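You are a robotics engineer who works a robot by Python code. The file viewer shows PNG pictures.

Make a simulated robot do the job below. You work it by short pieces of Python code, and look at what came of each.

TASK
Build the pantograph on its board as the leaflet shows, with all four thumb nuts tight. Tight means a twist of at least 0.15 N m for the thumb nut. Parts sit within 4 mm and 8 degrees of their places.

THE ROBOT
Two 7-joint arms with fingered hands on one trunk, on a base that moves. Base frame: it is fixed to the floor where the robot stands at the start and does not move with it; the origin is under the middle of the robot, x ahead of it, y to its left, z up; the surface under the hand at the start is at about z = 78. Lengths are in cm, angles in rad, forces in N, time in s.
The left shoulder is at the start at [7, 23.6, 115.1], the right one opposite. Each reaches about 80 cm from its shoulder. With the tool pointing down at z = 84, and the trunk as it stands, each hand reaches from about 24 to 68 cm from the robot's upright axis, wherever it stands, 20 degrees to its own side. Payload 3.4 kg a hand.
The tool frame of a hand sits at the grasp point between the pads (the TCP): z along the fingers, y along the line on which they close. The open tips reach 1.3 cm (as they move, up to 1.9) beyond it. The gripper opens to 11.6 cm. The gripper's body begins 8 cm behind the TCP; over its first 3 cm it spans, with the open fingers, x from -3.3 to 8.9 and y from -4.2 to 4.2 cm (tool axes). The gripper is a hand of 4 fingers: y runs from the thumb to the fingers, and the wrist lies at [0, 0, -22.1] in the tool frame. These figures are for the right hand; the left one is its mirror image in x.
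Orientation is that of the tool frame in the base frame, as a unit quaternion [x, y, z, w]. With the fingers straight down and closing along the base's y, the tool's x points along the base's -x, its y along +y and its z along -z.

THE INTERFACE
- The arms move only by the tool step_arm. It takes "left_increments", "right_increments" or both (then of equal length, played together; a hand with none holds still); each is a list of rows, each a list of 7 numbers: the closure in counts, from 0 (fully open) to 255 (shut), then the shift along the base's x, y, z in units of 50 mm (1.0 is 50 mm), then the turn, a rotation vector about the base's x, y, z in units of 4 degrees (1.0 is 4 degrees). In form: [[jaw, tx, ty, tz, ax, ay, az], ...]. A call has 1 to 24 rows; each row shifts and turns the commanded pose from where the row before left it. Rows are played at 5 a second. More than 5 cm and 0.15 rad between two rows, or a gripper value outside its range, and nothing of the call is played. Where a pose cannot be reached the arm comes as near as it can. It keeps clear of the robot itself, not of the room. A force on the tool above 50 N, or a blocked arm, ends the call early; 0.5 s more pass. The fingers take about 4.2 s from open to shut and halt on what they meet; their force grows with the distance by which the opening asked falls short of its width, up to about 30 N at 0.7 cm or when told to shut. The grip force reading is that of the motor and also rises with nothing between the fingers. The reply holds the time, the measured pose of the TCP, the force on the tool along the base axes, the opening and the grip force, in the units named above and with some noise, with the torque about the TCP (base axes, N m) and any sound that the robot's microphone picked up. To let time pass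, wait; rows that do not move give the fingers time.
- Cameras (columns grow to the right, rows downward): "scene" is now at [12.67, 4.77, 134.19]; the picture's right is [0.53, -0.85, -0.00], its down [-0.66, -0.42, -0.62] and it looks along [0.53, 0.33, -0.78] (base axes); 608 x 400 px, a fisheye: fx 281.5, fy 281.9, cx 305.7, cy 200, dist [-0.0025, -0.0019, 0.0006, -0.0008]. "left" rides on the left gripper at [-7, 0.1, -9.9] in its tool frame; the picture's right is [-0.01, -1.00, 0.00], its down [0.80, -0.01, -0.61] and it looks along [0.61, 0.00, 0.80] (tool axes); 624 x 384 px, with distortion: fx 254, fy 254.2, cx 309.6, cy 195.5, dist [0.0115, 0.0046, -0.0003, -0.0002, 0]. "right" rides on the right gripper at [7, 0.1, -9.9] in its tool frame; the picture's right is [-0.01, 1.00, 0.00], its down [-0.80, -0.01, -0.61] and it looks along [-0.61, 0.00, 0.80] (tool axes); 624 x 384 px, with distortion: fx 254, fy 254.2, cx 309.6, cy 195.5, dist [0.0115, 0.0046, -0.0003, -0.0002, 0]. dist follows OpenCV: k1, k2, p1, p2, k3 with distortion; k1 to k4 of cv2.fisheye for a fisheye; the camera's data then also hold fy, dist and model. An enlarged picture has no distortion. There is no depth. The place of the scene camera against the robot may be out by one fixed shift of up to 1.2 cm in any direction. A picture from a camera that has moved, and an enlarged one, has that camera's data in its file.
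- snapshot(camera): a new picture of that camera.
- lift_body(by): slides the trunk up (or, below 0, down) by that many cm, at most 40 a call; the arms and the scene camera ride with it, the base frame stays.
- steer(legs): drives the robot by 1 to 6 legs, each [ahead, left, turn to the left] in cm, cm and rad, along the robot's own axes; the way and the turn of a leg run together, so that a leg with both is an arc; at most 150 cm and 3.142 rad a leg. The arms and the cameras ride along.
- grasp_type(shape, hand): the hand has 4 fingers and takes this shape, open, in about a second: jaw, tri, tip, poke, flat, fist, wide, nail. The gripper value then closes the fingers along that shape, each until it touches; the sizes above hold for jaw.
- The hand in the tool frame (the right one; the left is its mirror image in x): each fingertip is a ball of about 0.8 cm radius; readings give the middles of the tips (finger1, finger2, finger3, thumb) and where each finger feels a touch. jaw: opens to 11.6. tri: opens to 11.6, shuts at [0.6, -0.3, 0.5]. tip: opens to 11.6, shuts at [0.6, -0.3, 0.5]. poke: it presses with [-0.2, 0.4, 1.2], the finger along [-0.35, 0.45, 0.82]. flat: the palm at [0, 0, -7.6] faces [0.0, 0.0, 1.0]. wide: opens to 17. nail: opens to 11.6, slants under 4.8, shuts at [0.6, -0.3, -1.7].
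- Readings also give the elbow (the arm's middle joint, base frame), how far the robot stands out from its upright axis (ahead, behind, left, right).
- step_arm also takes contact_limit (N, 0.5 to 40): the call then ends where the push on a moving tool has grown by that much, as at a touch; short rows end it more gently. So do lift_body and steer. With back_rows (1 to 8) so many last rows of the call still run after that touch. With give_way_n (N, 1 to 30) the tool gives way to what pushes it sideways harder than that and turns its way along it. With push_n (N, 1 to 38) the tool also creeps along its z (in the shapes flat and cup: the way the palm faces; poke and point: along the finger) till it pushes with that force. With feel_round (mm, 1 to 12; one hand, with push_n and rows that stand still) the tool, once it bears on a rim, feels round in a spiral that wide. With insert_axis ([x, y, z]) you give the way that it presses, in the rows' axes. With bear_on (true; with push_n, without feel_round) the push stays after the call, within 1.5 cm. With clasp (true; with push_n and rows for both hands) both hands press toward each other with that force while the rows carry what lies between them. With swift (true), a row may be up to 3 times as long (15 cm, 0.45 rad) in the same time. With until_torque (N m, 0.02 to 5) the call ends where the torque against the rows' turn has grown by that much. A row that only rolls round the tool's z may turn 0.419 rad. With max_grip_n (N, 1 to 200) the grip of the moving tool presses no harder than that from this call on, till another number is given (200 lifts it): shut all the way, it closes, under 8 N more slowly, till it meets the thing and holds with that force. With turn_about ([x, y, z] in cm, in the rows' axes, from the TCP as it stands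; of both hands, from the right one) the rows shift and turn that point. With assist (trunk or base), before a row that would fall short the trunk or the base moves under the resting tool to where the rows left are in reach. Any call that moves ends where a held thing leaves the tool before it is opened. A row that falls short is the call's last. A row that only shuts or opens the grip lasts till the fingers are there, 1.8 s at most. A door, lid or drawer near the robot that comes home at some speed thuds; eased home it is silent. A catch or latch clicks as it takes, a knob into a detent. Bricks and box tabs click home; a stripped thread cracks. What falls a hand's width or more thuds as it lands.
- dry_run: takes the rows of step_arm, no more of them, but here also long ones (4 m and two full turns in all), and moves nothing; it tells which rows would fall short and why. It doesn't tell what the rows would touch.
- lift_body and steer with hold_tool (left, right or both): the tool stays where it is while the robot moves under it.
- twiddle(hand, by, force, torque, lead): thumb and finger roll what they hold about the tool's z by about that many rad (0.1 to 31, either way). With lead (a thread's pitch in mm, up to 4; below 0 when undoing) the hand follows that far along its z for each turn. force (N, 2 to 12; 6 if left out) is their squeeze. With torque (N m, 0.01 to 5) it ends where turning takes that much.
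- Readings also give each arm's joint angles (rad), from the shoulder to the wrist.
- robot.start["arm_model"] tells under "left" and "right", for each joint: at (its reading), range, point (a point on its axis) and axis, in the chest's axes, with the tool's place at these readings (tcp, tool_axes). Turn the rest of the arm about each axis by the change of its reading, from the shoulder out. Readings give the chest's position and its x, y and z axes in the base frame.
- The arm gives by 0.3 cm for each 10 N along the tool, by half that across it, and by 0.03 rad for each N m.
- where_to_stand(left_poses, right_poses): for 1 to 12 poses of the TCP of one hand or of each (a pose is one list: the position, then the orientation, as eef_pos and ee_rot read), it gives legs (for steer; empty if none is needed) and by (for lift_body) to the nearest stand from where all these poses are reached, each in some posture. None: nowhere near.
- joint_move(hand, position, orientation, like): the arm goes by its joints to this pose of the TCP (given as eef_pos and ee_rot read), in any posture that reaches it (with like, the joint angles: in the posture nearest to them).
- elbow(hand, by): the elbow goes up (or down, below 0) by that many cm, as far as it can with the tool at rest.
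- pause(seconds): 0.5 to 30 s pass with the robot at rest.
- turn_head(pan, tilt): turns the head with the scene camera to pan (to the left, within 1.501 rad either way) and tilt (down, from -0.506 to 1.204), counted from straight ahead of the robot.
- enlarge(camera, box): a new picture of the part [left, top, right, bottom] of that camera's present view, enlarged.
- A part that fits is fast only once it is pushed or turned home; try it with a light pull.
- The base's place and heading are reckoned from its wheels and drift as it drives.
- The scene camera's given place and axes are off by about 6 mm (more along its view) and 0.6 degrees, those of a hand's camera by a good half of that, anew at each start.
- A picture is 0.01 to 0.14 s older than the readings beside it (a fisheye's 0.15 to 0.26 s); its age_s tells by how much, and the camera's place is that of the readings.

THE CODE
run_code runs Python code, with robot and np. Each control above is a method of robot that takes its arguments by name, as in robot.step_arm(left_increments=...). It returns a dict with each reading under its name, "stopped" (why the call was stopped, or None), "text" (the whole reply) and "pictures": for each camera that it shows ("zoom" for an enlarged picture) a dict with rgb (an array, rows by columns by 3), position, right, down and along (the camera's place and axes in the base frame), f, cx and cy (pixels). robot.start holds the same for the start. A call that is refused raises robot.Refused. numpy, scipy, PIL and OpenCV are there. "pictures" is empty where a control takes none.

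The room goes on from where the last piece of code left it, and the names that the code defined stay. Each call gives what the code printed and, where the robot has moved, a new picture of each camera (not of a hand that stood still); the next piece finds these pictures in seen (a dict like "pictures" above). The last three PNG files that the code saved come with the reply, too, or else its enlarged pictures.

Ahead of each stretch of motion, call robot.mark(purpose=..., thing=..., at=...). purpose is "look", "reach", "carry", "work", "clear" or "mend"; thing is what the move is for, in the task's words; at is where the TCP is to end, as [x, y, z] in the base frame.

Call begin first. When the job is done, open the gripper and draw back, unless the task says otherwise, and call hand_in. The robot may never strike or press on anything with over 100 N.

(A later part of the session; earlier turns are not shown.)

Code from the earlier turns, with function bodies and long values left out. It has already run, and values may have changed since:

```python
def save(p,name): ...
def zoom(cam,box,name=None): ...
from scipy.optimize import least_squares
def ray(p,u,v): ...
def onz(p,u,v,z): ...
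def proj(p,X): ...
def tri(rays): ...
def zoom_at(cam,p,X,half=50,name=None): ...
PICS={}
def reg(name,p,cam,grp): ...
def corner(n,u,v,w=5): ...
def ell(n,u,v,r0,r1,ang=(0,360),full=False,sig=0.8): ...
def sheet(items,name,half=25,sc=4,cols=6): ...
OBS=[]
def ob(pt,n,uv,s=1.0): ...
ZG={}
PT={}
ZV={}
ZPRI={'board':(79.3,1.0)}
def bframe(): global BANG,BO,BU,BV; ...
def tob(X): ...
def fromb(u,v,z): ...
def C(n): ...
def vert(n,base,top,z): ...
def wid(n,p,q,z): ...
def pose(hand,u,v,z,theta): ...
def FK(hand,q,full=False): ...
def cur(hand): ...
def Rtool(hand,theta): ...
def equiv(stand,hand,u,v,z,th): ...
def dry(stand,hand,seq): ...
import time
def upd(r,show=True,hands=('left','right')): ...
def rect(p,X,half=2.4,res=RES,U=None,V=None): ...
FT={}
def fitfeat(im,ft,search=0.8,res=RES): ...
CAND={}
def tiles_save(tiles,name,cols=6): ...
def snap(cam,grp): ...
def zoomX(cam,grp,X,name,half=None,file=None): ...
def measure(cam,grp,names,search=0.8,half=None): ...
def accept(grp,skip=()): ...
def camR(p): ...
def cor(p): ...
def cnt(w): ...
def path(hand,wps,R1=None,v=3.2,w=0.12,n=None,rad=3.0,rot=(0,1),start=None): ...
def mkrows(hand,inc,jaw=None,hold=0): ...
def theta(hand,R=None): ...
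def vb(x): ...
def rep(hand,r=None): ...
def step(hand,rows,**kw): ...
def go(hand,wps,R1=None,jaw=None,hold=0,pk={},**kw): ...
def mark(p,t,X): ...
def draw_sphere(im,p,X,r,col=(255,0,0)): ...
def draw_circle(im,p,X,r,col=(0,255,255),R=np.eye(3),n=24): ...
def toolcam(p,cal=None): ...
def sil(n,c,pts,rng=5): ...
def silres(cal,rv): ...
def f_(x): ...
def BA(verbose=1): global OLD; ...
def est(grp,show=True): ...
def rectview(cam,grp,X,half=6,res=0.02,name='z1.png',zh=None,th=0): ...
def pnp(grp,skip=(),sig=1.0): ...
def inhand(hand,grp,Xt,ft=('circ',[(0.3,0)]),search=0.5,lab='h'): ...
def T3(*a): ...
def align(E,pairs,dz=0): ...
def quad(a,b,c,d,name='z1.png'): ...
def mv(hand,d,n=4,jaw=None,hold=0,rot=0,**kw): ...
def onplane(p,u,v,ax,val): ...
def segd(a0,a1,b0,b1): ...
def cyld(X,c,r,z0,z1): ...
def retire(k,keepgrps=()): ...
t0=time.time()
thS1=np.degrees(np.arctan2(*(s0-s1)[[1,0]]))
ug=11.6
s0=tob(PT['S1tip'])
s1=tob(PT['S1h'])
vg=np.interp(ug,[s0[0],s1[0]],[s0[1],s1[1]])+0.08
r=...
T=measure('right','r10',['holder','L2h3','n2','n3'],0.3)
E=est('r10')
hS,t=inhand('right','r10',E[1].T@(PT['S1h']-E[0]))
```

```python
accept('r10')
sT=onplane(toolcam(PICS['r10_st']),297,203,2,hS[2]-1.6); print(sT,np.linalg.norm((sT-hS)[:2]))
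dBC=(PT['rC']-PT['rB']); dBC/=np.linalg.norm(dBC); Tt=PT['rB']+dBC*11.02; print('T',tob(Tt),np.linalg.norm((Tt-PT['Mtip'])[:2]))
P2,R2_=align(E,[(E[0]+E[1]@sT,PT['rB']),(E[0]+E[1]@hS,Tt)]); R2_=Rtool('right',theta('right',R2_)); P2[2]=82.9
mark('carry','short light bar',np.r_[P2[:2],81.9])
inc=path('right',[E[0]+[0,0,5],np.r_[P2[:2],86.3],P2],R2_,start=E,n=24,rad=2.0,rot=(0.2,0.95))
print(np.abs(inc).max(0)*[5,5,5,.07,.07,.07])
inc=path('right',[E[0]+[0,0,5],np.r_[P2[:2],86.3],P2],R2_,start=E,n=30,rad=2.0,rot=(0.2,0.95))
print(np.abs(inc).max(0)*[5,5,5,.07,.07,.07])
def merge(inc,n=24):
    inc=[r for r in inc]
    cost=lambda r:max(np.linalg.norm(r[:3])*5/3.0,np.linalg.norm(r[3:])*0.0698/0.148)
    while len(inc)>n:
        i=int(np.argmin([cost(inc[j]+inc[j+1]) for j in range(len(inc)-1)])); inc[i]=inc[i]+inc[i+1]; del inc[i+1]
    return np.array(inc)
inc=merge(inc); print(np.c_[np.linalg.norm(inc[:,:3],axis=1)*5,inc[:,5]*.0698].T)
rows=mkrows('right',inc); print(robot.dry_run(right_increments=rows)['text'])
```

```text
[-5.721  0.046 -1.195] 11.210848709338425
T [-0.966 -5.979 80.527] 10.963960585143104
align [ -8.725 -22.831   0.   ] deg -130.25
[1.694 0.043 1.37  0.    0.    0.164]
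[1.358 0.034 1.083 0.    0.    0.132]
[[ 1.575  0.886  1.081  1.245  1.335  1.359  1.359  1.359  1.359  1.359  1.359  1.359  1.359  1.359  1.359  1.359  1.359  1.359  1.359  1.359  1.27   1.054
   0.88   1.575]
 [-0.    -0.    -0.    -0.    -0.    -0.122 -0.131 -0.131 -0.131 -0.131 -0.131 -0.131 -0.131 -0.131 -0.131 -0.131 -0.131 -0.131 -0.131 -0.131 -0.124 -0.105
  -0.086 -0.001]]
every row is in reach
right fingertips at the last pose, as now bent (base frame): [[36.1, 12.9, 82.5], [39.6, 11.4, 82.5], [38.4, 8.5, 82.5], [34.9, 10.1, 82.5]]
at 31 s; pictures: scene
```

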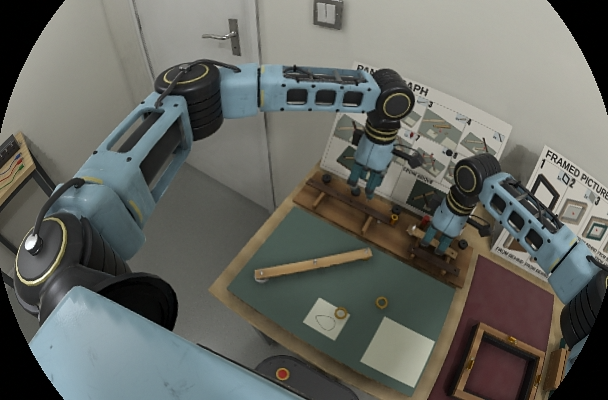

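```python
r=step('right',rows)
T=measure('right','r11',['pBL','sBL','pBR','L2h3','n3','bBR','holder','S2hR'],0.3)+measure('scene','s11',['bFL','bBL','sFL','pBR','L2h3','n2'],0.25)
hS,t=inhand('right','r11',[5.5,0.12,0.29]); T.append(t); tiles_save(T,'s.png',8)
zoomX('scene','s11',PT['rB'],'s11_B',35); zoomX('right','r11',PT['rB']+[0,0,3],'r11_B',70); zoomX('right','r11',PT['rC'],'r11_C',80)
quad('s11_B',None,'r11_B','r11_C')
```

```text
right t 36.7 pos [ 2.78  -2.226 82.91 ] th 45.27 tilt [ 0.382 -0.253] F [ 0.038  0.092 -0.2  ] T [ 0.009 -0.004 -0.03 ] w 1.71 g 14.0 stopped None
   tips [[1.92, 1.49, 0.42], [-1.9, 1.55, 0.41], [-1.87, -1.47, 0.41], [1.82, -1.48, 0.4]] q [1.271, 0.232, -1.642, 1.944, 1.25, -1.557, 0.944] elbow [ 33.072   0.126 106.64 ] chest [9.93, -3.93, 114.89]
    {'right_touch': [[1.88, 1.08, 0.48], [-1.91, 1.06, 0.35], [-1.87, -1.02, 0.39], [1.9, -1.06, 0.44]], "right joints allow a turn about the tool's z of": [2.269, -4.014]}
inhand r11_inh [5.48 0.05 0.29]
at 37 s; pictures: scene, right, s.png, z1.png
```

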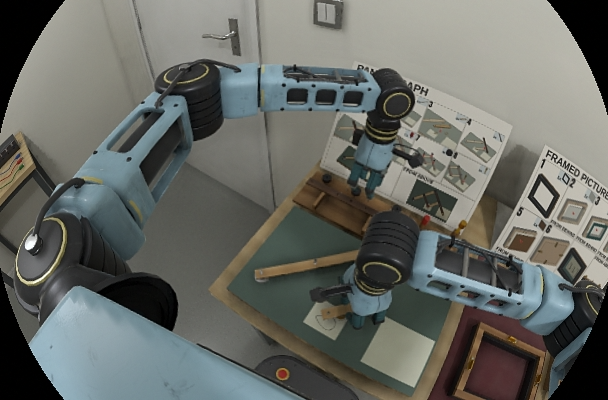

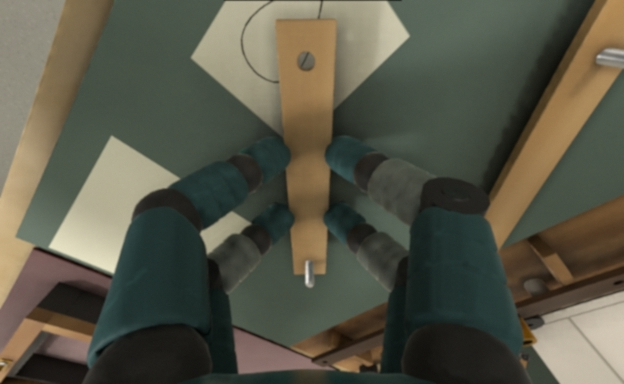

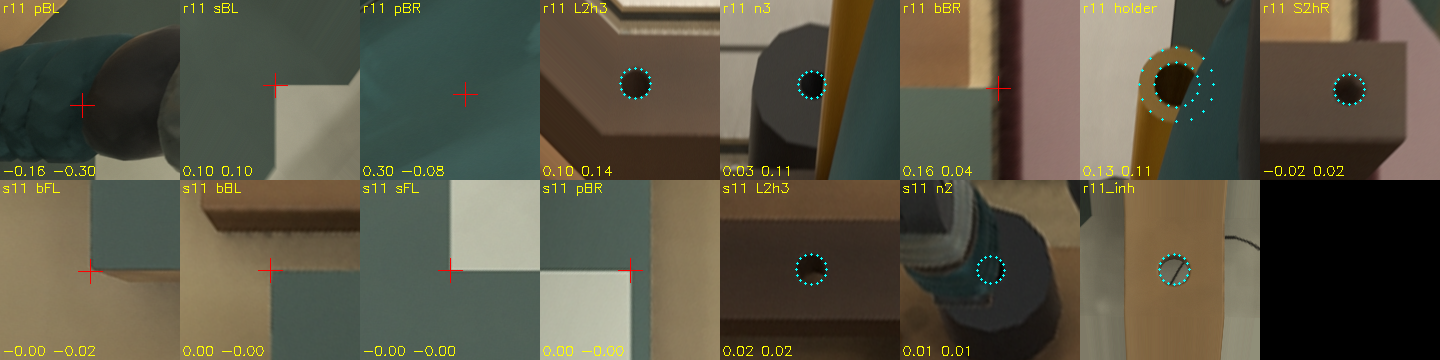

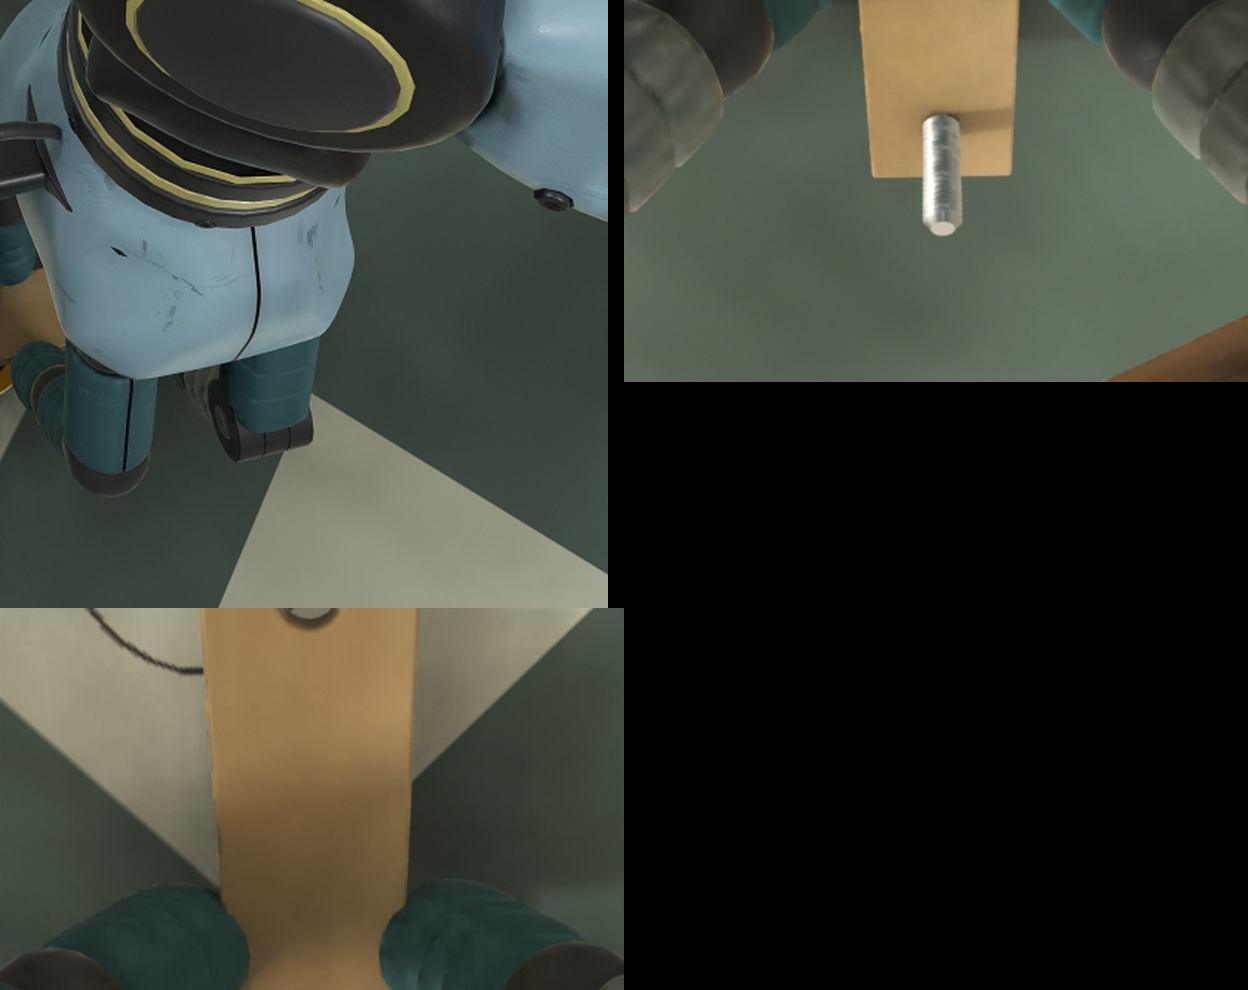

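```python
T=measure('right','r11',['sFR','pFL','pFR'],0.3); tiles_save(T,'s.png')
accept('r11',['pBL','pBR','bBR','holder']); accept('s11',['n2']); BA(); E=est('r11')
hS,t=inhand('right','r11',[5.5,0.05,0.29])
sT=onplane(toolcam(PICS['r11_B']),942.5-624,228.5,2,hS[2]-1.6); print(sT,np.linalg.norm((sT-hS)[:2]))
sB=sT+[0,0,3.0]; hB=hS+[0,0,1.4]
print('foot B',tob(E[0]+E[1]@sB),'hole',tob(E[0]+E[1]@hB),'rB',tob(PT['rB']),'rC',tob(PT['rC']))
```

```text
cost 44.0 587 248
scene [0.693 0.41  0.311] [-0.279  0.72  -0.744] +- [0.103 0.102 0.081] [0.089 0.106 0.093]
left [-0.091 -0.264 -0.54 ] [-0.01   0.02  -0.074] +- [0.029 0.035 0.051] [0.099 0.088 0.093]
right [ 0.02  -0.272  0.06 ] [0.231 0.184 0.325] +- [0.033 0.031 0.05 ] [0.068 0.084 0.091]
{'Atip': (83.26, 0.08), 'L2': (81.18, 0.06), 'Mtip': (83.26, 0.07), 'Pboss': (81.19, 0.11), 'Pfl': (80.38, 0.07), 'Ptip': (82.76, 0.06), 'S1tip': (82.73, 0.08), 'board': (80.12, 0.06), 'holder': (83.2, 0.08), 'nut': (80.28, 0.06), 'pen': (87.18, 0.12), 'red': (83.13, 0.32), 'ring': (80.54, 0.07)}
  r10 [-0.046  0.07  -0.03 ] [-0.034 -0.021  0.007]
  r11 [-0.012 -0.076 -0.058] [-0.002 -0.042  0.004]
  s11 [ 0.005 -0.001  0.011] [-0.003  0.002  0.007]
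est r11 [ 2.795 -2.239 82.782] th 45.10 tilt [ 0.43  -0.188]
inhand r11_inh [5.506 0.048 0.29 ]
[-5.575  0.028 -1.31 ] 11.08098839513883
foot B [ 6.723  1.724 81.108] hole [-1.113 -6.111 81.075] rB [ 6.855  1.782 80.544] rC [ 0.814 -4.211 80.544]
at 37 s; pictures: s.png
```

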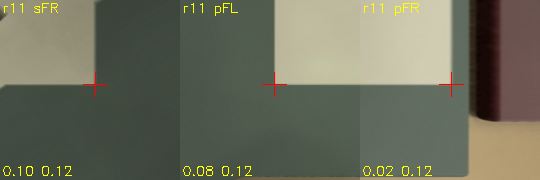

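```python
def seq(hand,ds,jaw=None,hold=0,**kw):
    inc=[np.r_[(d[0]*BU+d[1]*BV+np.array([0,0,d[2]]))/5,0,0,(d[3] if len(d)>3 else 0)/4] for d in ds]
    return step(hand,mkrows(hand,np.array(inc),jaw,hold),**kw)
r=seq('right',[(0.14,0.09,-0.15)]+[(0,0,-0.17)]*6,contact_limit=3)
T=measure('right','r12',['sFR','pFL','pFR','sBL'],0.3); pnp('r12'); E=est('r12')
hS,t=inhand('right','r12',hS); T.append(t); tiles_save(T,'s.png')
print('stud B',tob(E[0]+E[1]@sT),'hole',tob(E[0]+E[1]@hS))
```

```text
right t 39.0 pos [ 2.958 -2.157 81.87 ] th 45.27 tilt [ 0.382 -0.253] F [ 0.125  1.354 -0.4  ] T [-0.024  0.021  0.03 ] w 1.74 g 14.1 stopped stopped in row 7 (right hand): the force on the tool changed by as much as was asked; the commanded pose now lies on the row's line, as far along as the tool got
   tips [[1.92, 1.49, 0.42], [-1.9, 1.55, 0.41], [-1.87, -1.47, 0.41], [1.82, -1.48, 0.4]] q [1.257, 0.236, -1.656, 1.937, 1.229, -1.543, 0.937] elbow [ 33.134  -0.534 106.19 ] chest [9.93, -3.93, 114.88]
    {'right_touch': [[1.91, 0.98, 0.38], [-1.84, 1.0, 0.42], [-1.93, -1.03, 0.32], [1.93, -1.03, 0.39]], "right joints allow a turn about the tool's z of": [2.269, -4.014], 'stopped in row 7 (right hand)': "the force on the tool changed by as much as was asked; the commanded pose now lies on the row's line, as far along as the tool got"}
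pnp r12 [ 0.004  0.005 -0.017] [0.086 0.04  0.121] {'sFR': 0.016, 'pFL': 0.051, 'pFR': 0.058, 'sBL': 0.027}
est r12 [ 2.951 -2.195 81.803] th 45.12 tilt [ 0.244 -0.17 ]
inhand r12_inh [5.516 0.034 0.29 ]
stud B [ 6.859  1.779 83.118] hole [-0.964 -6.08  81.508]
at 39 s; pictures: scene, right, s.png
```

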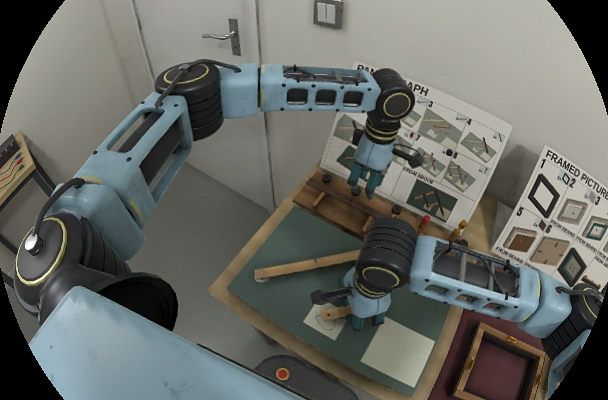

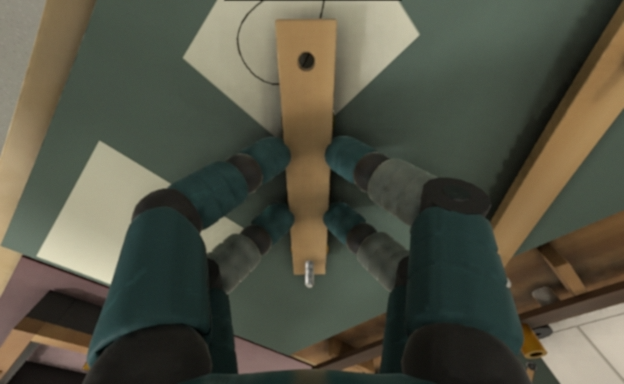

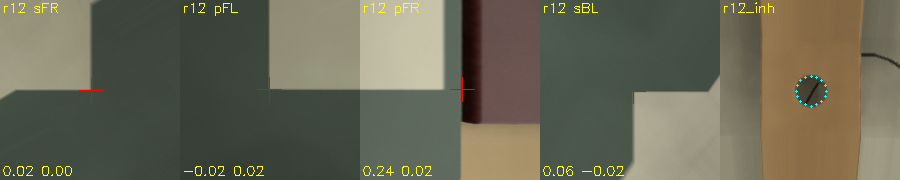

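```python
accept('r12',['pFR'])
mark('clear','short light bar',E[0]+[0,0,4])
step('right',mkrows('right',[],cnt(2.6),hold=1)+mkrows('right',path('right',[E[0]+[0,0,4]],start=E,n=3)))
a0=tob(PT['L2h0']); a3=tob(PT['L2h3']); thL2=np.degrees(np.arctan2(*(a0-a3)[[1,0]])); ug=-6.9; vg=np.interp(ug,[a0[0],a3[0]],[a0[1],a3[1]]); print(thL2,vg)
mark('reach','long dark bar',fromb(ug,vg,81.5))
L=path('left',[fromb(ug,vg,83)],Rtool('left',thL2),n=12,start=est('l8'))
R_=path('right',[fromb(21,13,94)],Rtool('right',100),n=12)
r=upd(robot.step_arm(left_increments=mkrows('left',L),right_increments=mkrows('right',R_)),False); rep('left',r); rep('right')
PT['Th']=fromb(-0.96,-6.03,81.52); FT['Th']=FT['S1h']; PT['Btip']=fromb(6.86,1.78,83.15)
T=measure('left','l13',['L2h0','L2h1','L2h2','L2h3','n2','n1'],0.3)+measure('scene','s13',['bFL','bBL','sFL','pBR','pBL','Th','S2hL'],0.2)+measure('right','r13',['S2hL','S2hR','n4','n3','holder'],0.3)
tiles_save(T,'s.png',9)
def tipsheet(lst,name='z1.png',cols=3):
    it=[]
    for cam,g,k in lst:
        n=g+'_'+k
        if zoomX(cam,g,PT[k],n,52 if cam!='scene' else 25) is None: continue
        u,v=np.round(proj(C(n),PT[k])); it.append(('%s %d %d'%(n,u,v),n,u,v)); TC[n]=(u,v)
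    sheet(it,name,half=50,sc=4,cols=min(cols,len(it)))
TC={}
def tp(n,x,y): return (TC[n][0]+(x%400-200)/4,TC[n][1]+(y%400-200)/4)
tipsheet([('scene','s13','Btip'),('scene','s13','Atip'),('right','r13','Atip'),('left','l13','Atip'),('right','r13','red'),('scene','s13','red')])
```

```text
right t 41.0 pos [ 2.919 -2.304 85.72 ] th 45.27 tilt [ 0.541 -0.221] F [0.261 0.109 0.   ] T [ 0.003 -0.045  0.01 ] w 2.62 g 0.1 stopped None
   tips [[1.9, 2.05, 0.38], [-1.93, 2.11, 0.4], [-1.95, -2.06, 0.42], [1.92, -2.01, 0.51]] q [1.304, 0.237, -1.581, 1.983, 1.306, -1.614, 0.958] elbow [ 33.135   0.179 107.66 ] chest [9.92, -3.93, 114.89]
    {"right joints allow a turn about the tool's z of": [2.269, -3.84]}
179.6915578554779 20.32468302636045
est l8 [-7.363 20.157 89.172] th 179.75 tilt [-0.167  0.006]
left t 43.8 pos [-6.752 20.294 82.81 ] th 179.82 tilt [-0.254 -0.032] F [ 0.571 -0.451 -0.7  ] T [-0.009  0.004  0.01 ] w 2.59 g 0.1 stopped None
   tips [[-1.88, 2.12, 0.51], [1.85, 2.13, 0.54], [1.94, -2.08, 0.48], [-1.88, -2.09, 0.38]] q [1.429, 0.48, -1.667, 1.347, 1.478, -1.388, 0.873] elbow [-27.609  -1.024 111.1  ] chest [9.99, -4.2, 114.99]
    {"left joints allow a turn about the tool's z of": [3.84, -2.094], "right joints allow a turn about the tool's z of": [3.665, -2.269]}
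right t 43.8 pos [21.049 13.065 94.01 ] th 99.80 tilt [ 0.076 -0.354] F [-0.767 -0.55   1.3  ] T [-0.022 -0.002  0.02 ] w 2.62 g 0.1 stopped None
   tips [[1.9, 2.05, 0.38], [-1.93, 2.11, 0.4], [-1.95, -2.06, 0.42], [1.92, -2.01, 0.51]] q [1.491, 0.752, -1.433, 1.82, 1.536, -1.665, -0.675] elbow [ 46.12   -4.373 113.3  ] chest [9.99, -4.2, 114.99]
at 44 s; pictures: scene, right, left, s.png, z1.png
```

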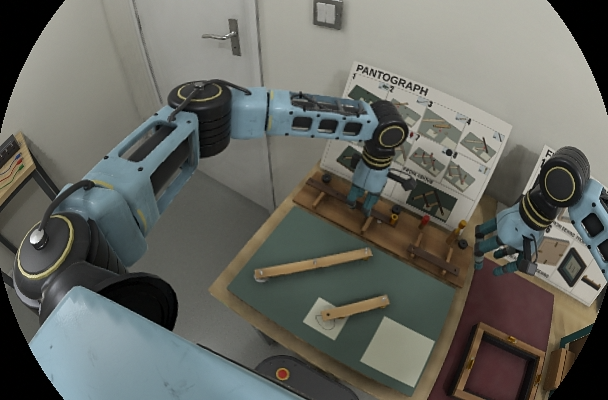

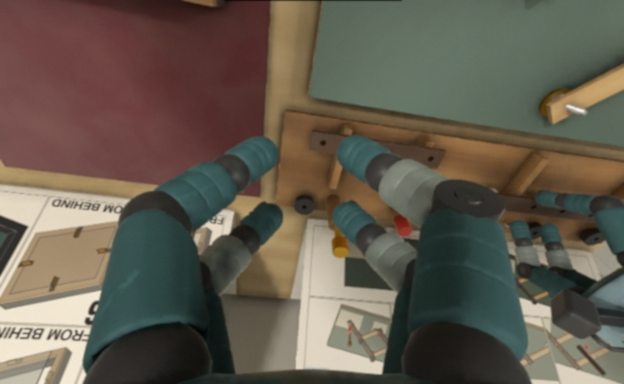

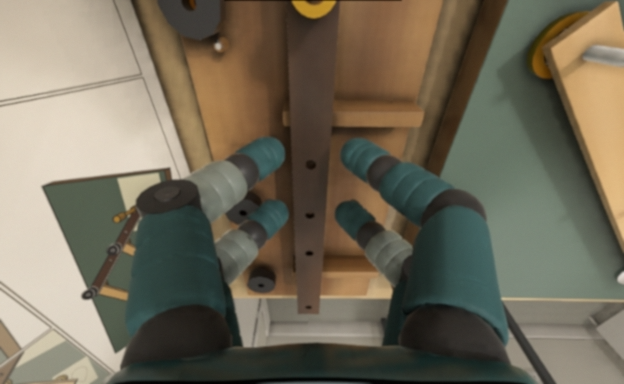

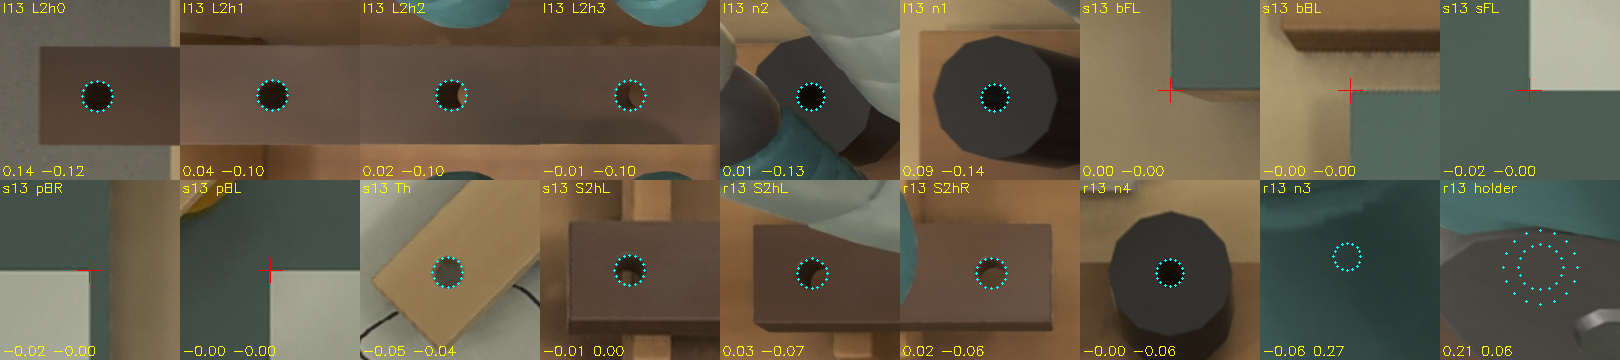

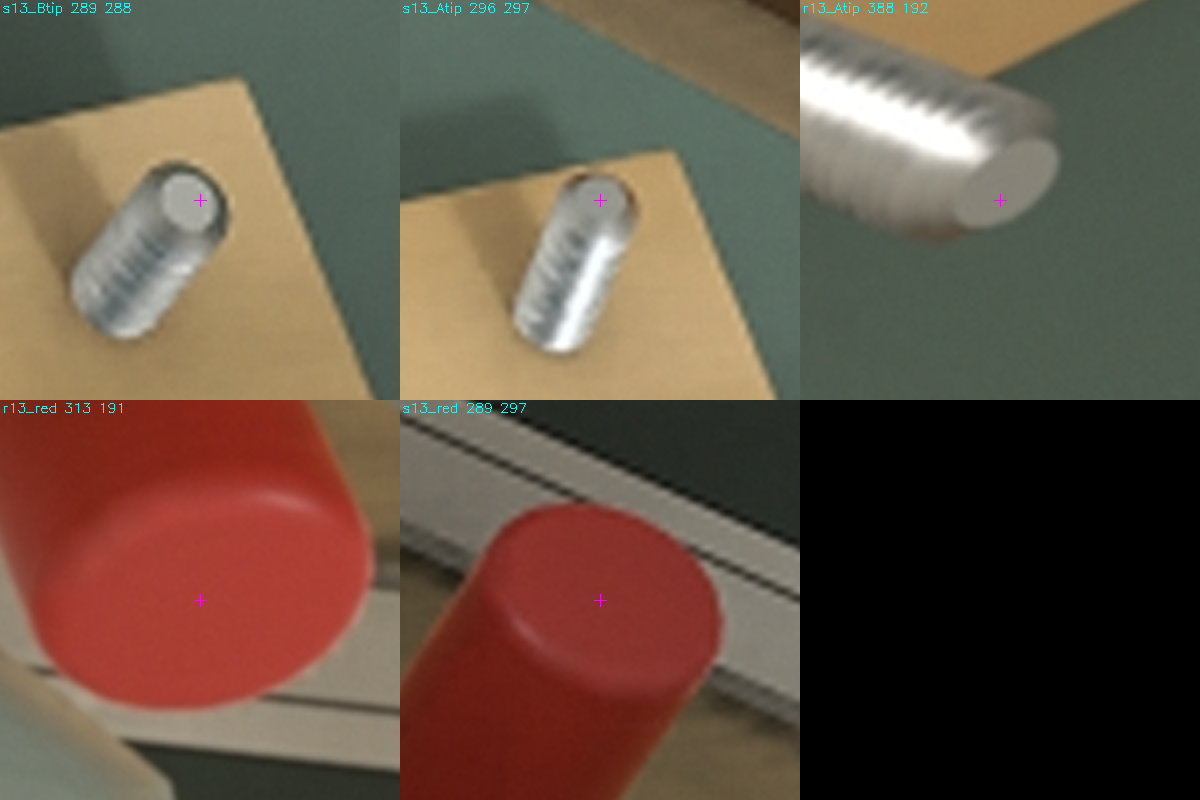

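```python
accept('l13'); accept('s13'); accept('r13',['n3','holder'])
ob('Btip','s13_Btip',tp('s13_Btip',189,202)); ob('Atip','s13_Atip',tp('s13_Atip',601,200)); ob('Atip','r13_Atip',tp('r13_Atip',1007,183),2)
ob('red','r13_red',tp('r13_red',205,595),3); ob('red','s13_red',tp('s13_red',603,597),2)
ZPRI['Btip']=(83.22,0.05); ZPRI['Th']=(81.6,0.05)
BA(0); E=est('l13')
for k in 'Atip Btip Mtip Th red L2h0 L2h2'.split(): print(k,tob(PT[k]))
D=lambda a,b: np.linalg.norm((PT[a]-PT[b])[:2])
print('AB',D('Atip','Btip'),'h0h2',D('L2h0','L2h2'),'MT',D('Mtip','Th'),'S2',D('S2hL','S2hR'),'BT',D('Btip','Th'))
g=PT['L2h2'].copy()
mark('reach','long dark bar',g+[0,0,0.33])
r=go('left',[g+[0,0,1.6],g+[0,0,0.33]],None,pk=dict(start=E,n=7,rad=0.8),contact_limit=4)
T=measure('left','l14',['L2h0','L2h1','L2h2','L2h3','n1','bBL'],0.2); pnp('l14'); E=est('l14'); tiles_save(T,'s.png'); print(E[1].T@(PT['L2h2']-E[0]))
```

```text
est l13 [-6.861 20.273 82.894] th 179.78 tilt [-0.23  -0.003]
Atip [-0.976  9.515 83.254]
Btip [ 6.819  1.702 83.22 ]
Mtip [-8.759  1.722 83.257]
Th [-1.001 -6.095 81.6  ]
red [ 8.032 24.509 83.173]
L2h0 [-21.01   20.401  81.167]
L2h2 [-9.998 20.345 81.167]
AB 11.036614226137965 h0h2 11.011362465389468 MT 11.013771226986865 S2 11.006425245789556 BT 11.043136337323002
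left t 46.1 pos [-9.851 20.448 81.68 ] th 179.81 tilt [-0.254 -0.032] F [ 0.087 -0.577  0.   ] T [ 0.002 -0.022  0.   ] w 2.59 g 0.1 stopped None
   tips [[-1.88, 2.12, 0.51], [1.85, 2.13, 0.54], [1.94, -2.08, 0.48], [-1.88, -2.09, 0.38]] q [1.403, 0.552, -1.665, 1.361, 1.463, -1.365, 0.819] elbow [-29.618  -2.388 110.48 ] chest [9.99, -4.19, 114.99]
    {"left joints allow a turn about the tool's z of": [3.665, -2.094]}
pnp l14 [ 0.034 -0.029 -0.107] [ 0.037  0.054 -0.078] {'L2h0': 0.027, 'L2h1': 0.012, 'L2h2': 0.011, 'L2h3': 0.014, 'n1': 0.009, 'bBL': 0.226}
est l14 [-9.94  20.379 81.692] th 179.88 tilt [-0.12   0.004]
[ 0.058 -0.034  0.526]
at 46 s; pictures: scene, left, s.png
```

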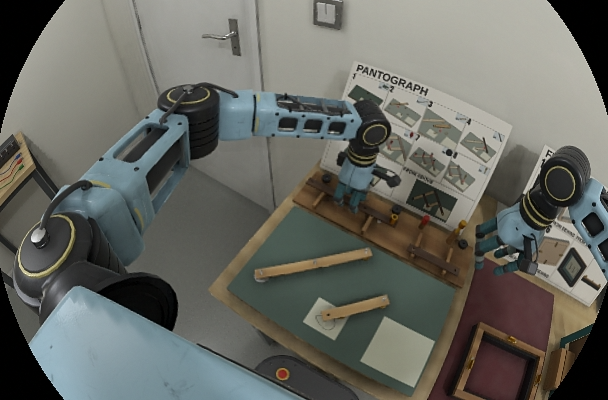

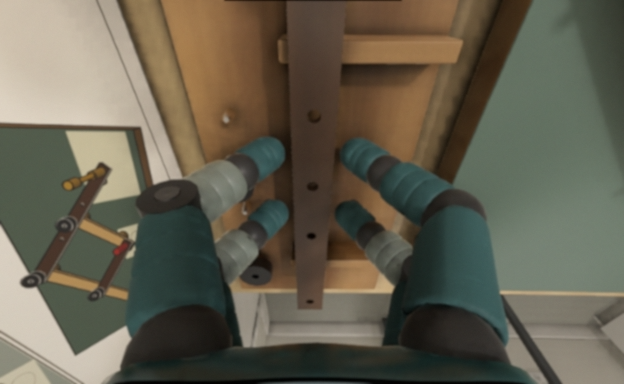

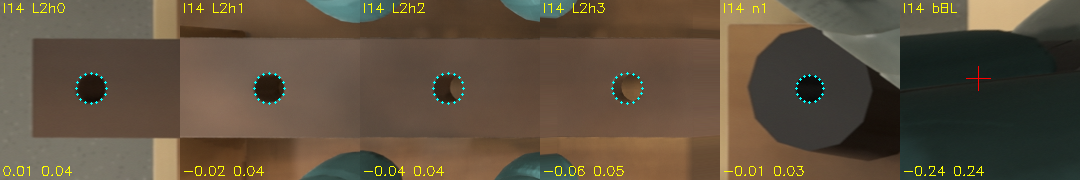

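```python
accept('l14',['bBL'])
r=seq('left',[(-0.05,-0.03,-0.2)])
r=step('left',mkrows('left',[],255,hold=2),max_grip_n=16)
def barpose(hand,grp,xs,z,y=0.0):
    T=[];rays=[]
    for i,x in enumerate(xs):
        X,t=inhand(hand,grp,[x,y,z],lab=str(i)); T.append(t); o=toolcam(PICS[grp])['position']; rays.append((o,(X-o)/np.linalg.norm(X-o)))
    s_=np.array(xs)-xs[0]
    def pts(q): 
        d=np.array([1,q[3],q[4]]); d/=np.linalg.norm(d); return q[:3]+s_[:,None]*d
    f=lambda q: np.r_[np.concatenate([np.cross(P-o,d) for P,(o,d) in zip(pts(q),rays)])/0.01,q[4]/0.004]
    s=least_squares(f,[xs[0],y,z,0,0]); print('bar',pts(s.x).tolist().__repr__()[:0],pts(s.x),'cost',s.cost); return pts(s.x),T
HL,T=barpose('left','l15',[0,11.01,3.67,-3.67],0.33,-0.03); tiles_save(T,'s.png')
assert len(r.get('left_touch',[]))==4
E=(E[0]+(-0.05*BU-0.03*BV)+[0,0,-0.2],E[1])
P2,R2_=align(E,[(E[0]+E[1]@HL[0],PT['Btip']),(E[0]+E[1]@HL[1],PT['Atip'])]); R2_=Rtool('left',theta('left',R2_)); P2[2]=84.7
mark('carry','long dark bar',np.r_[P2[:2],82.4])
r=go('left',[E[0]+[0,0,5],np.r_[P2[:2],86.7],P2],R2_,pk=dict(start=E,v=2.2,w=0.09,rad=2.0,rot=(0.2,0.92)))
```

```text
left t 46.6 pos [-10.077  20.477  81.48 ] th 179.81 tilt [-0.318  0.063] F [ 0.103  1.039 -0.3  ] T [ 0.009 -0.004  0.   ] w 2.59 g 0.0 stopped None
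   tips [[-1.88, 2.12, 0.51], [1.85, 2.13, 0.54], [1.94, -2.08, 0.48], [-1.88, -2.09, 0.38]] q [1.419, 0.55, -1.696, 1.356, 1.48, -1.346, 0.817] elbow [-29.358  -2.019 110.93 ] chest [9.98, -4.2, 115.04]
    {"left joints allow a turn about the tool's z of": [3.665, -2.094]}
left t 47.9 pos [-10.077  20.477  81.44 ] th 179.81 tilt [-0.254 -0.032] F [-0.332  0.245  0.1  ] T [-0.041  0.006  0.   ] w 1.71 g 16.0 stopped None
   tips [[-1.98, 1.48, 0.41], [1.99, 1.48, 0.31], [1.83, -1.57, 0.4], [-1.85, -1.5, 0.45]] q [1.419, 0.55, -1.696, 1.356, 1.482, -1.344, 0.817] elbow [-29.358  -2.019 110.93 ] chest [9.98, -4.19, 115.03]
    {'left_mean force': [0.07, -0.05, -0.11], 'left_touch': [[-1.9, 1.05, 0.44], [1.93, 1.02, 0.35], [1.91, -1.03, 0.3], [-1.93, -1.01, 0.4]], 'right_mean force': [0.12, 0.0, -0.05], "left joints allow a turn about the tool's z of": [3.665, -2.094]}
inhand l15_in0 [ 0.016 -0.002  0.33 ]
inhand l15_in1 [11.008  0.032  0.33 ]
inhand l15_in2 [3.702 0.014 0.33 ]
inhand l15_in3 [-3.684 -0.016  0.33 ]
bar  [[-0.047 -0.     0.247]
 [10.963  0.034  0.299]
 [ 3.623  0.011  0.264]
 [-3.717 -0.012  0.23 ]] cost 1.2110728939227522
align [ 16.767 -18.604   0.   ] deg -44.76
left t 52.6 pos [ 6.742  1.672 84.43 ] th 135.21 tilt [ 0.27  -0.179] F [0.038 0.092 1.   ] T [-0.046  0.019  0.03 ] w 1.75 g 16.2 stopped None
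   tips [[-1.98, 1.48, 0.41], [1.99, 1.48, 0.31], [1.83, -1.57, 0.4], [-1.85, -1.5, 0.45]] q [1.461, 0.314, -1.726, 1.918, 1.407, -1.424, 0.836] elbow [-23.604   0.112 111.64 ] chest [9.95, -4.15, 114.93]
    {'left_touch': [[-1.89, 0.9, 0.36], [1.9, 1.03, 0.37], [1.92, -0.97, 0.43], [-1.98, -1.11, 0.42]], "left joints allow a turn about the tool's z of": [3.84, -2.443]}
at 53 s; pictures: scene, left, s.png
```

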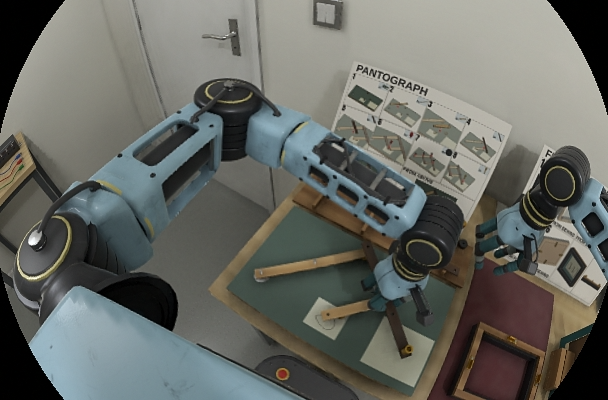

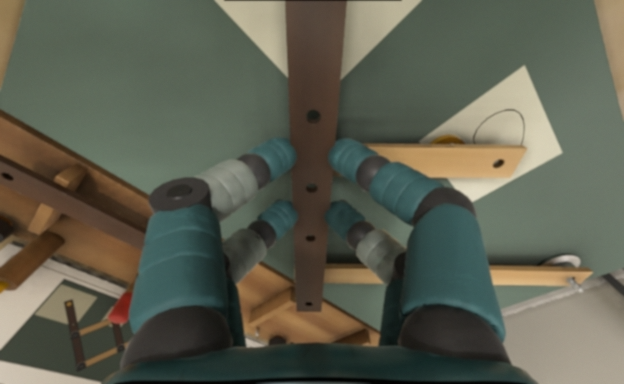

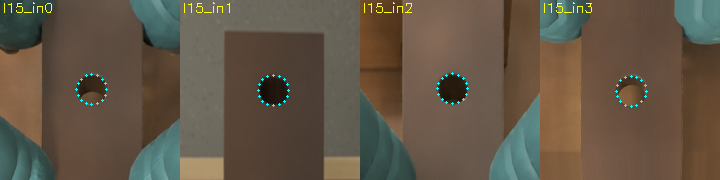

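```python
T=measure('left','l16',['sFR','sFL','Th','S2hR'],0.25)+measure('scene','s16',['bFL','sFL','pFL','Th','bBL'],0.2)+measure('right','r16',['S2hL','S2hR','n4','n2','n1'],0.25)
HL,T2=barpose('left','l16',[0,11.01,3.67,-3.67],0.27,0)
pnp('l16');pnp('s16');pnp('r16'); E=est('l16')
PT['h0']=E[0]+E[1]@HL[1]; FT['h0']=FT['S1h']; print('h2',tob(E[0]+E[1]@HL[0]),'h0',tob(PT['h0']))
T3_=measure('scene','s16',['h0'],0.3)+measure('right','r16',['h0'],0.4)
tiles_save(T+T2+T3_,'s.png',7)
quad('s16_h0','r16_h0',None,None)
```

```text
inhand l16_in0 [-0.028  0.01   0.27 ]
inhand l16_in1 [10.892  0.052  0.27 ]
inhand l16_in2 [3.63  0.024 0.27 ]
inhand l16_in3 [-3.71   0.002  0.27 ]
bar  [[-0.049  0.013  0.249]
 [10.961  0.05   0.303]
 [ 3.621  0.025  0.267]
 [-3.719  0.     0.231]] cost 1.2811117375172965
pnp l16 [-0.072 -0.128 -0.026] [ 0.024 -0.025 -0.014] {'sFR': 0.011, 'sFL': 0.001, 'Th': 0.004, 'S2hR': 0.003}
pnp s16 [-0.001  0.007  0.025] [-0.002  0.008 -0.008] {'bFL': 0.007, 'sFL': 0.008, 'pFL': 0.01, 'Th': 0.003, 'bBL': 0.007}
pnp r16 [0.016 0.034 0.021] [-0.008 -0.042  0.025] {'S2hL': 0.007, 'S2hR': 0.008, 'n4': 0.007, 'n2': 0.001, 'n1': 0.005}
est l16 [ 6.772  1.709 84.562] th 135.10 tilt [ 0.308 -0.178]
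h2 [ 6.817  1.682 84.313] h0 [-0.955  9.48  84.193]
at 53 s; pictures: s.png, z1.png
```

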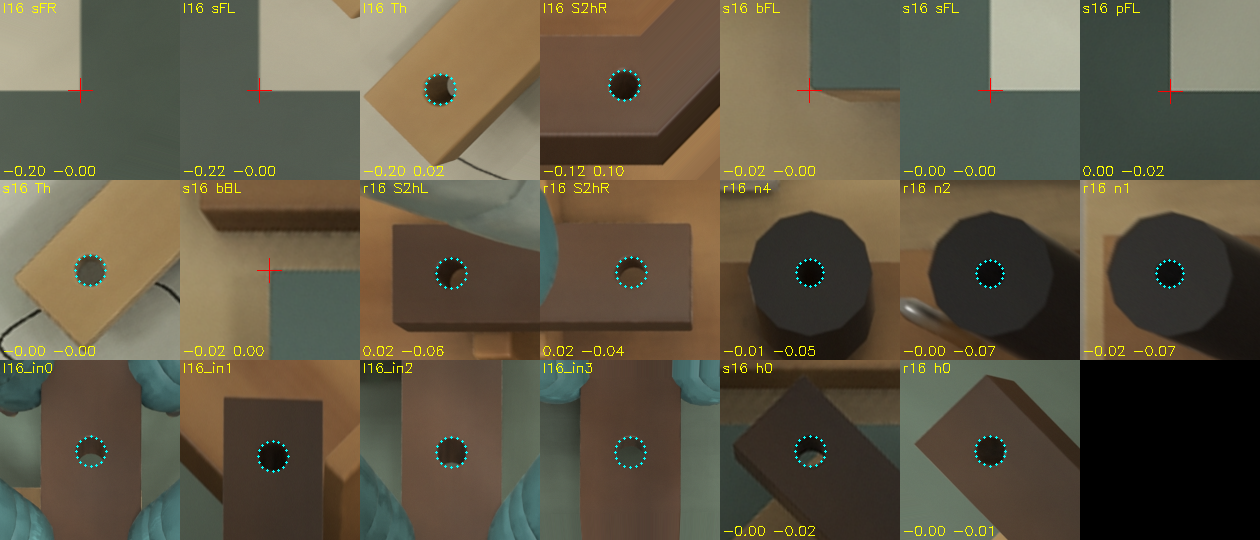

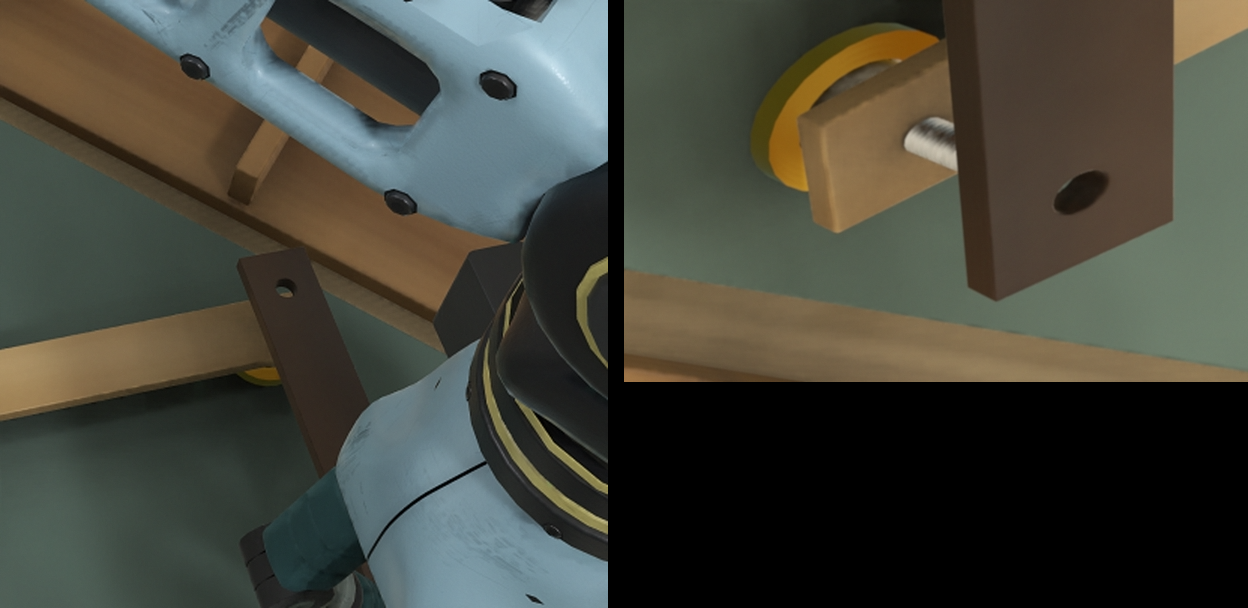

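```python
accept('l16');accept('s16');accept('r16')
r=seq('left',[(-0.01,0.03,-0.3)]+[(0,0,-0.21)]*10,contact_limit=3)
T=measure('left','l17',['sFR','sFL','Th','S2hR'],0.3); pnp('l17'); E=est('l17'); print('h2',tob(E[0]+E[1]@HL[0]))
zoomX('scene','s17',PT['Atip'],'s17_A',20); zoomX('scene','s17',fromb(14,-5,82),'s17_Q',25); zoomX('right','r17',PT['Atip']-[0,0,1],'r17_A',52); zoomX('left','l17',PT['Btip'],'l17_B',80)
quad('s17_A','s17_Q','r17_A','l17_B')
```

```text
left t 54.3 pos [ 6.642  1.875 83.9  ] th 135.21 tilt [ 0.27  -0.179] F [ 0.212 -1.061 -1.   ] T [-0.008 -0.018  0.01 ] w 1.75 g 16.2 stopped stopped in row 6 (left hand): the force on the tool changed by as much as was asked; the commanded pose now lies on the row's line, as far along as the tool got
   tips [[-1.98, 1.48, 0.41], [1.99, 1.48, 0.31], [1.83, -1.57, 0.4], [-1.85, -1.5, 0.45]] q [1.449, 0.318, -1.737, 1.915, 1.393, -1.415, 0.831] elbow [-23.18    0.327 111.37 ] chest [9.94, -4.15, 114.93]
    {'left_touch': [[-1.86, 1.01, 0.46], [1.91, 1.03, 0.37], [1.93, -1.0, 0.36], [-1.88, -0.99, 0.44]], "left joints allow a turn about the tool's z of": [3.84, -2.443], 'stopped in row 6 (left hand)': "the force on the tool changed by as much as was asked; the commanded pose now lies on the row's line, as far along as the tool got"}
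pnp l17 [-0.042 -0.073  0.002] [ 0.004 -0.009 -0.002] {'sFR': 0.013, 'sFL': 0.021, 'Th': 0.019}
est l17 [ 6.567  1.751 83.777] th 135.06 tilt [ 0.24  -0.196]
h2 [ 6.612  1.725 83.528]
at 54 s; pictures: scene, left, z1.png
```

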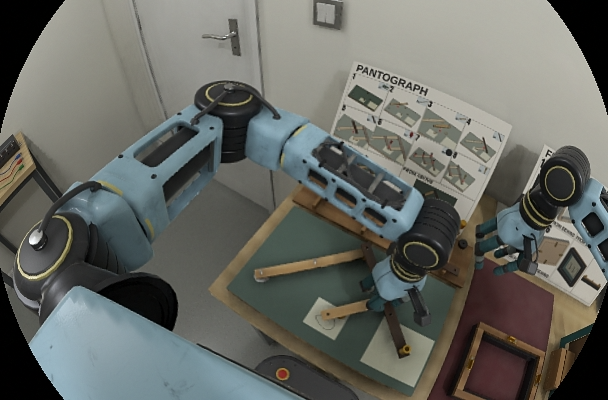

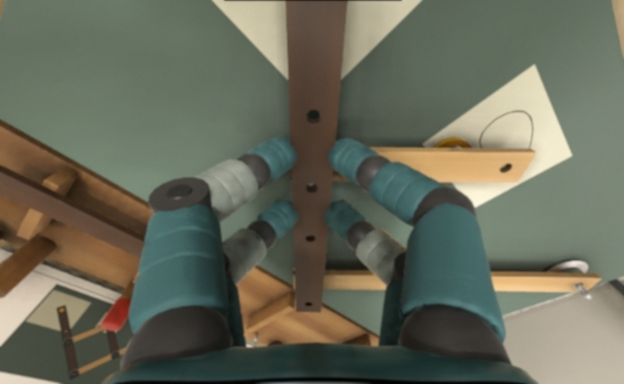

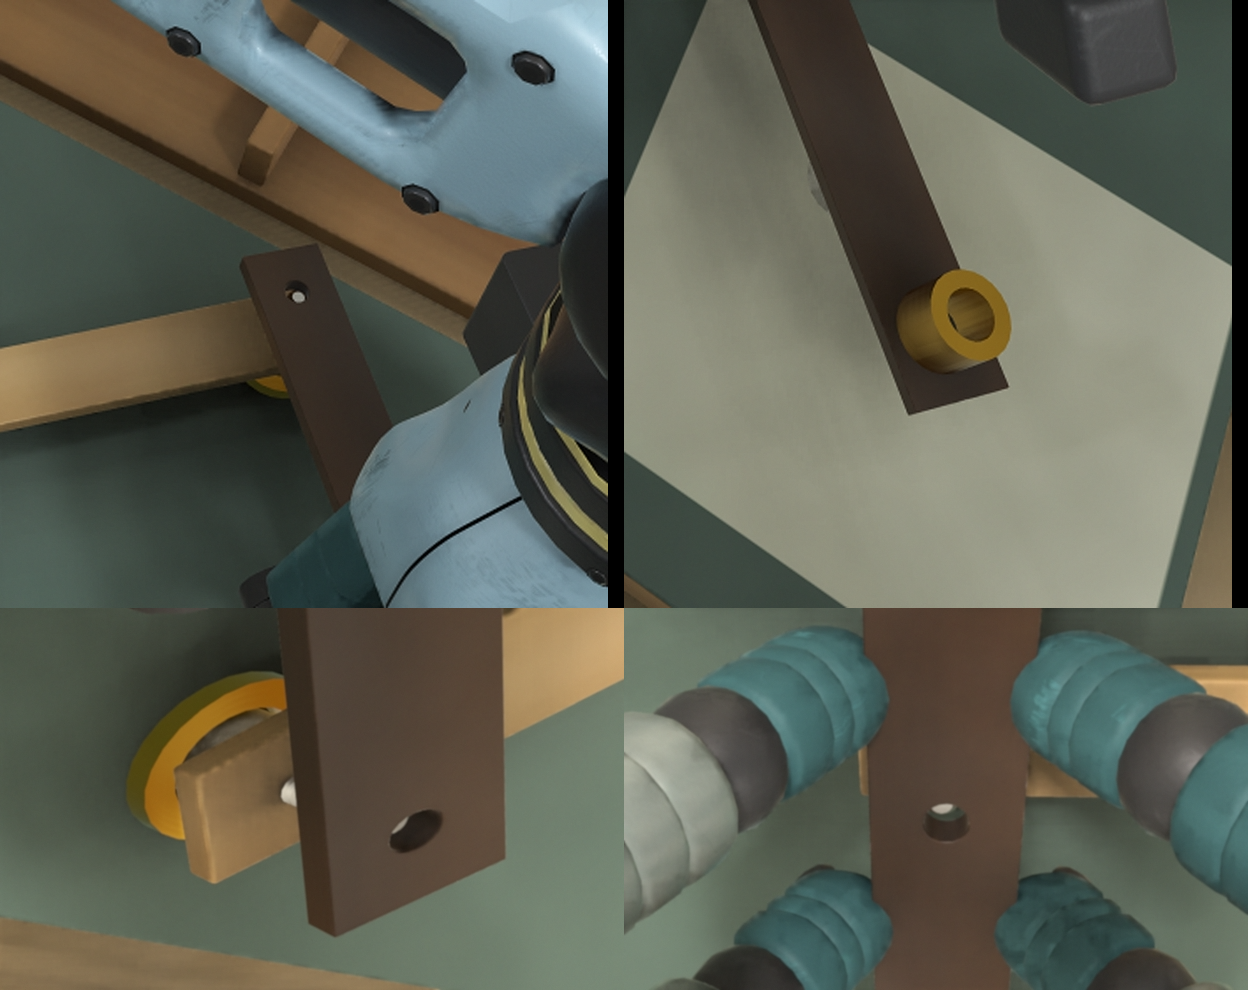

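```python
T=measure('scene','s17',['bFL','sFL','pFL','Th','bBL'],0.2)+measure('right','r17',['S2hL','S2hR','n4','n2','n1'],0.25); pnp('s17'); pnp('r17')
PT['h0']=E[0]+E[1]@HL[1]; print(tob(PT['h0']))
T+=measure('scene','s17',['h0'],0.2)+measure('right','r17',['h0'],0.3)
T3(CAND[('s17','h0')][1:4],CAND[('r17','h0')][1:4])
print('A tip',tob(onz(C('s17_A'),298.5,297,83.25)))
print('B tip in tool',onplane(toolcam(PICS['l17_B']),941-624,807-608,2,E[0][2]-83.22),HL[0])
tiles_save(T,'s.png',6)
sheet([('B','l17_B',322,212),('A','s17_A',297,293)],'z1.png',half=40,sc=7,cols=2)
```

```text
pnp s17 [0.013 0.003 0.004] [-0.003 -0.     0.009] {'bFL': 0.01, 'sFL': 0.01, 'pFL': 0.021, 'Th': 0.041, 'bBL': 0.005}
pnp r17 [0.014 0.036 0.013] [-0.009 -0.041  0.022] {'S2hL': 0.008, 'S2hR': 0.006, 'n4': 0.007, 'n2': 0.002, 'n1': 0.006}
[-1.154  9.527 83.415]
  tri [-1.109  9.553 83.504] [0.003, 0.003]
A tip [-0.994  9.568 83.25 ]
B tip in tool [-0.08   0.076  0.557] [-0.049  0.013  0.249]
at 54 s; pictures: s.png, z1.png
```

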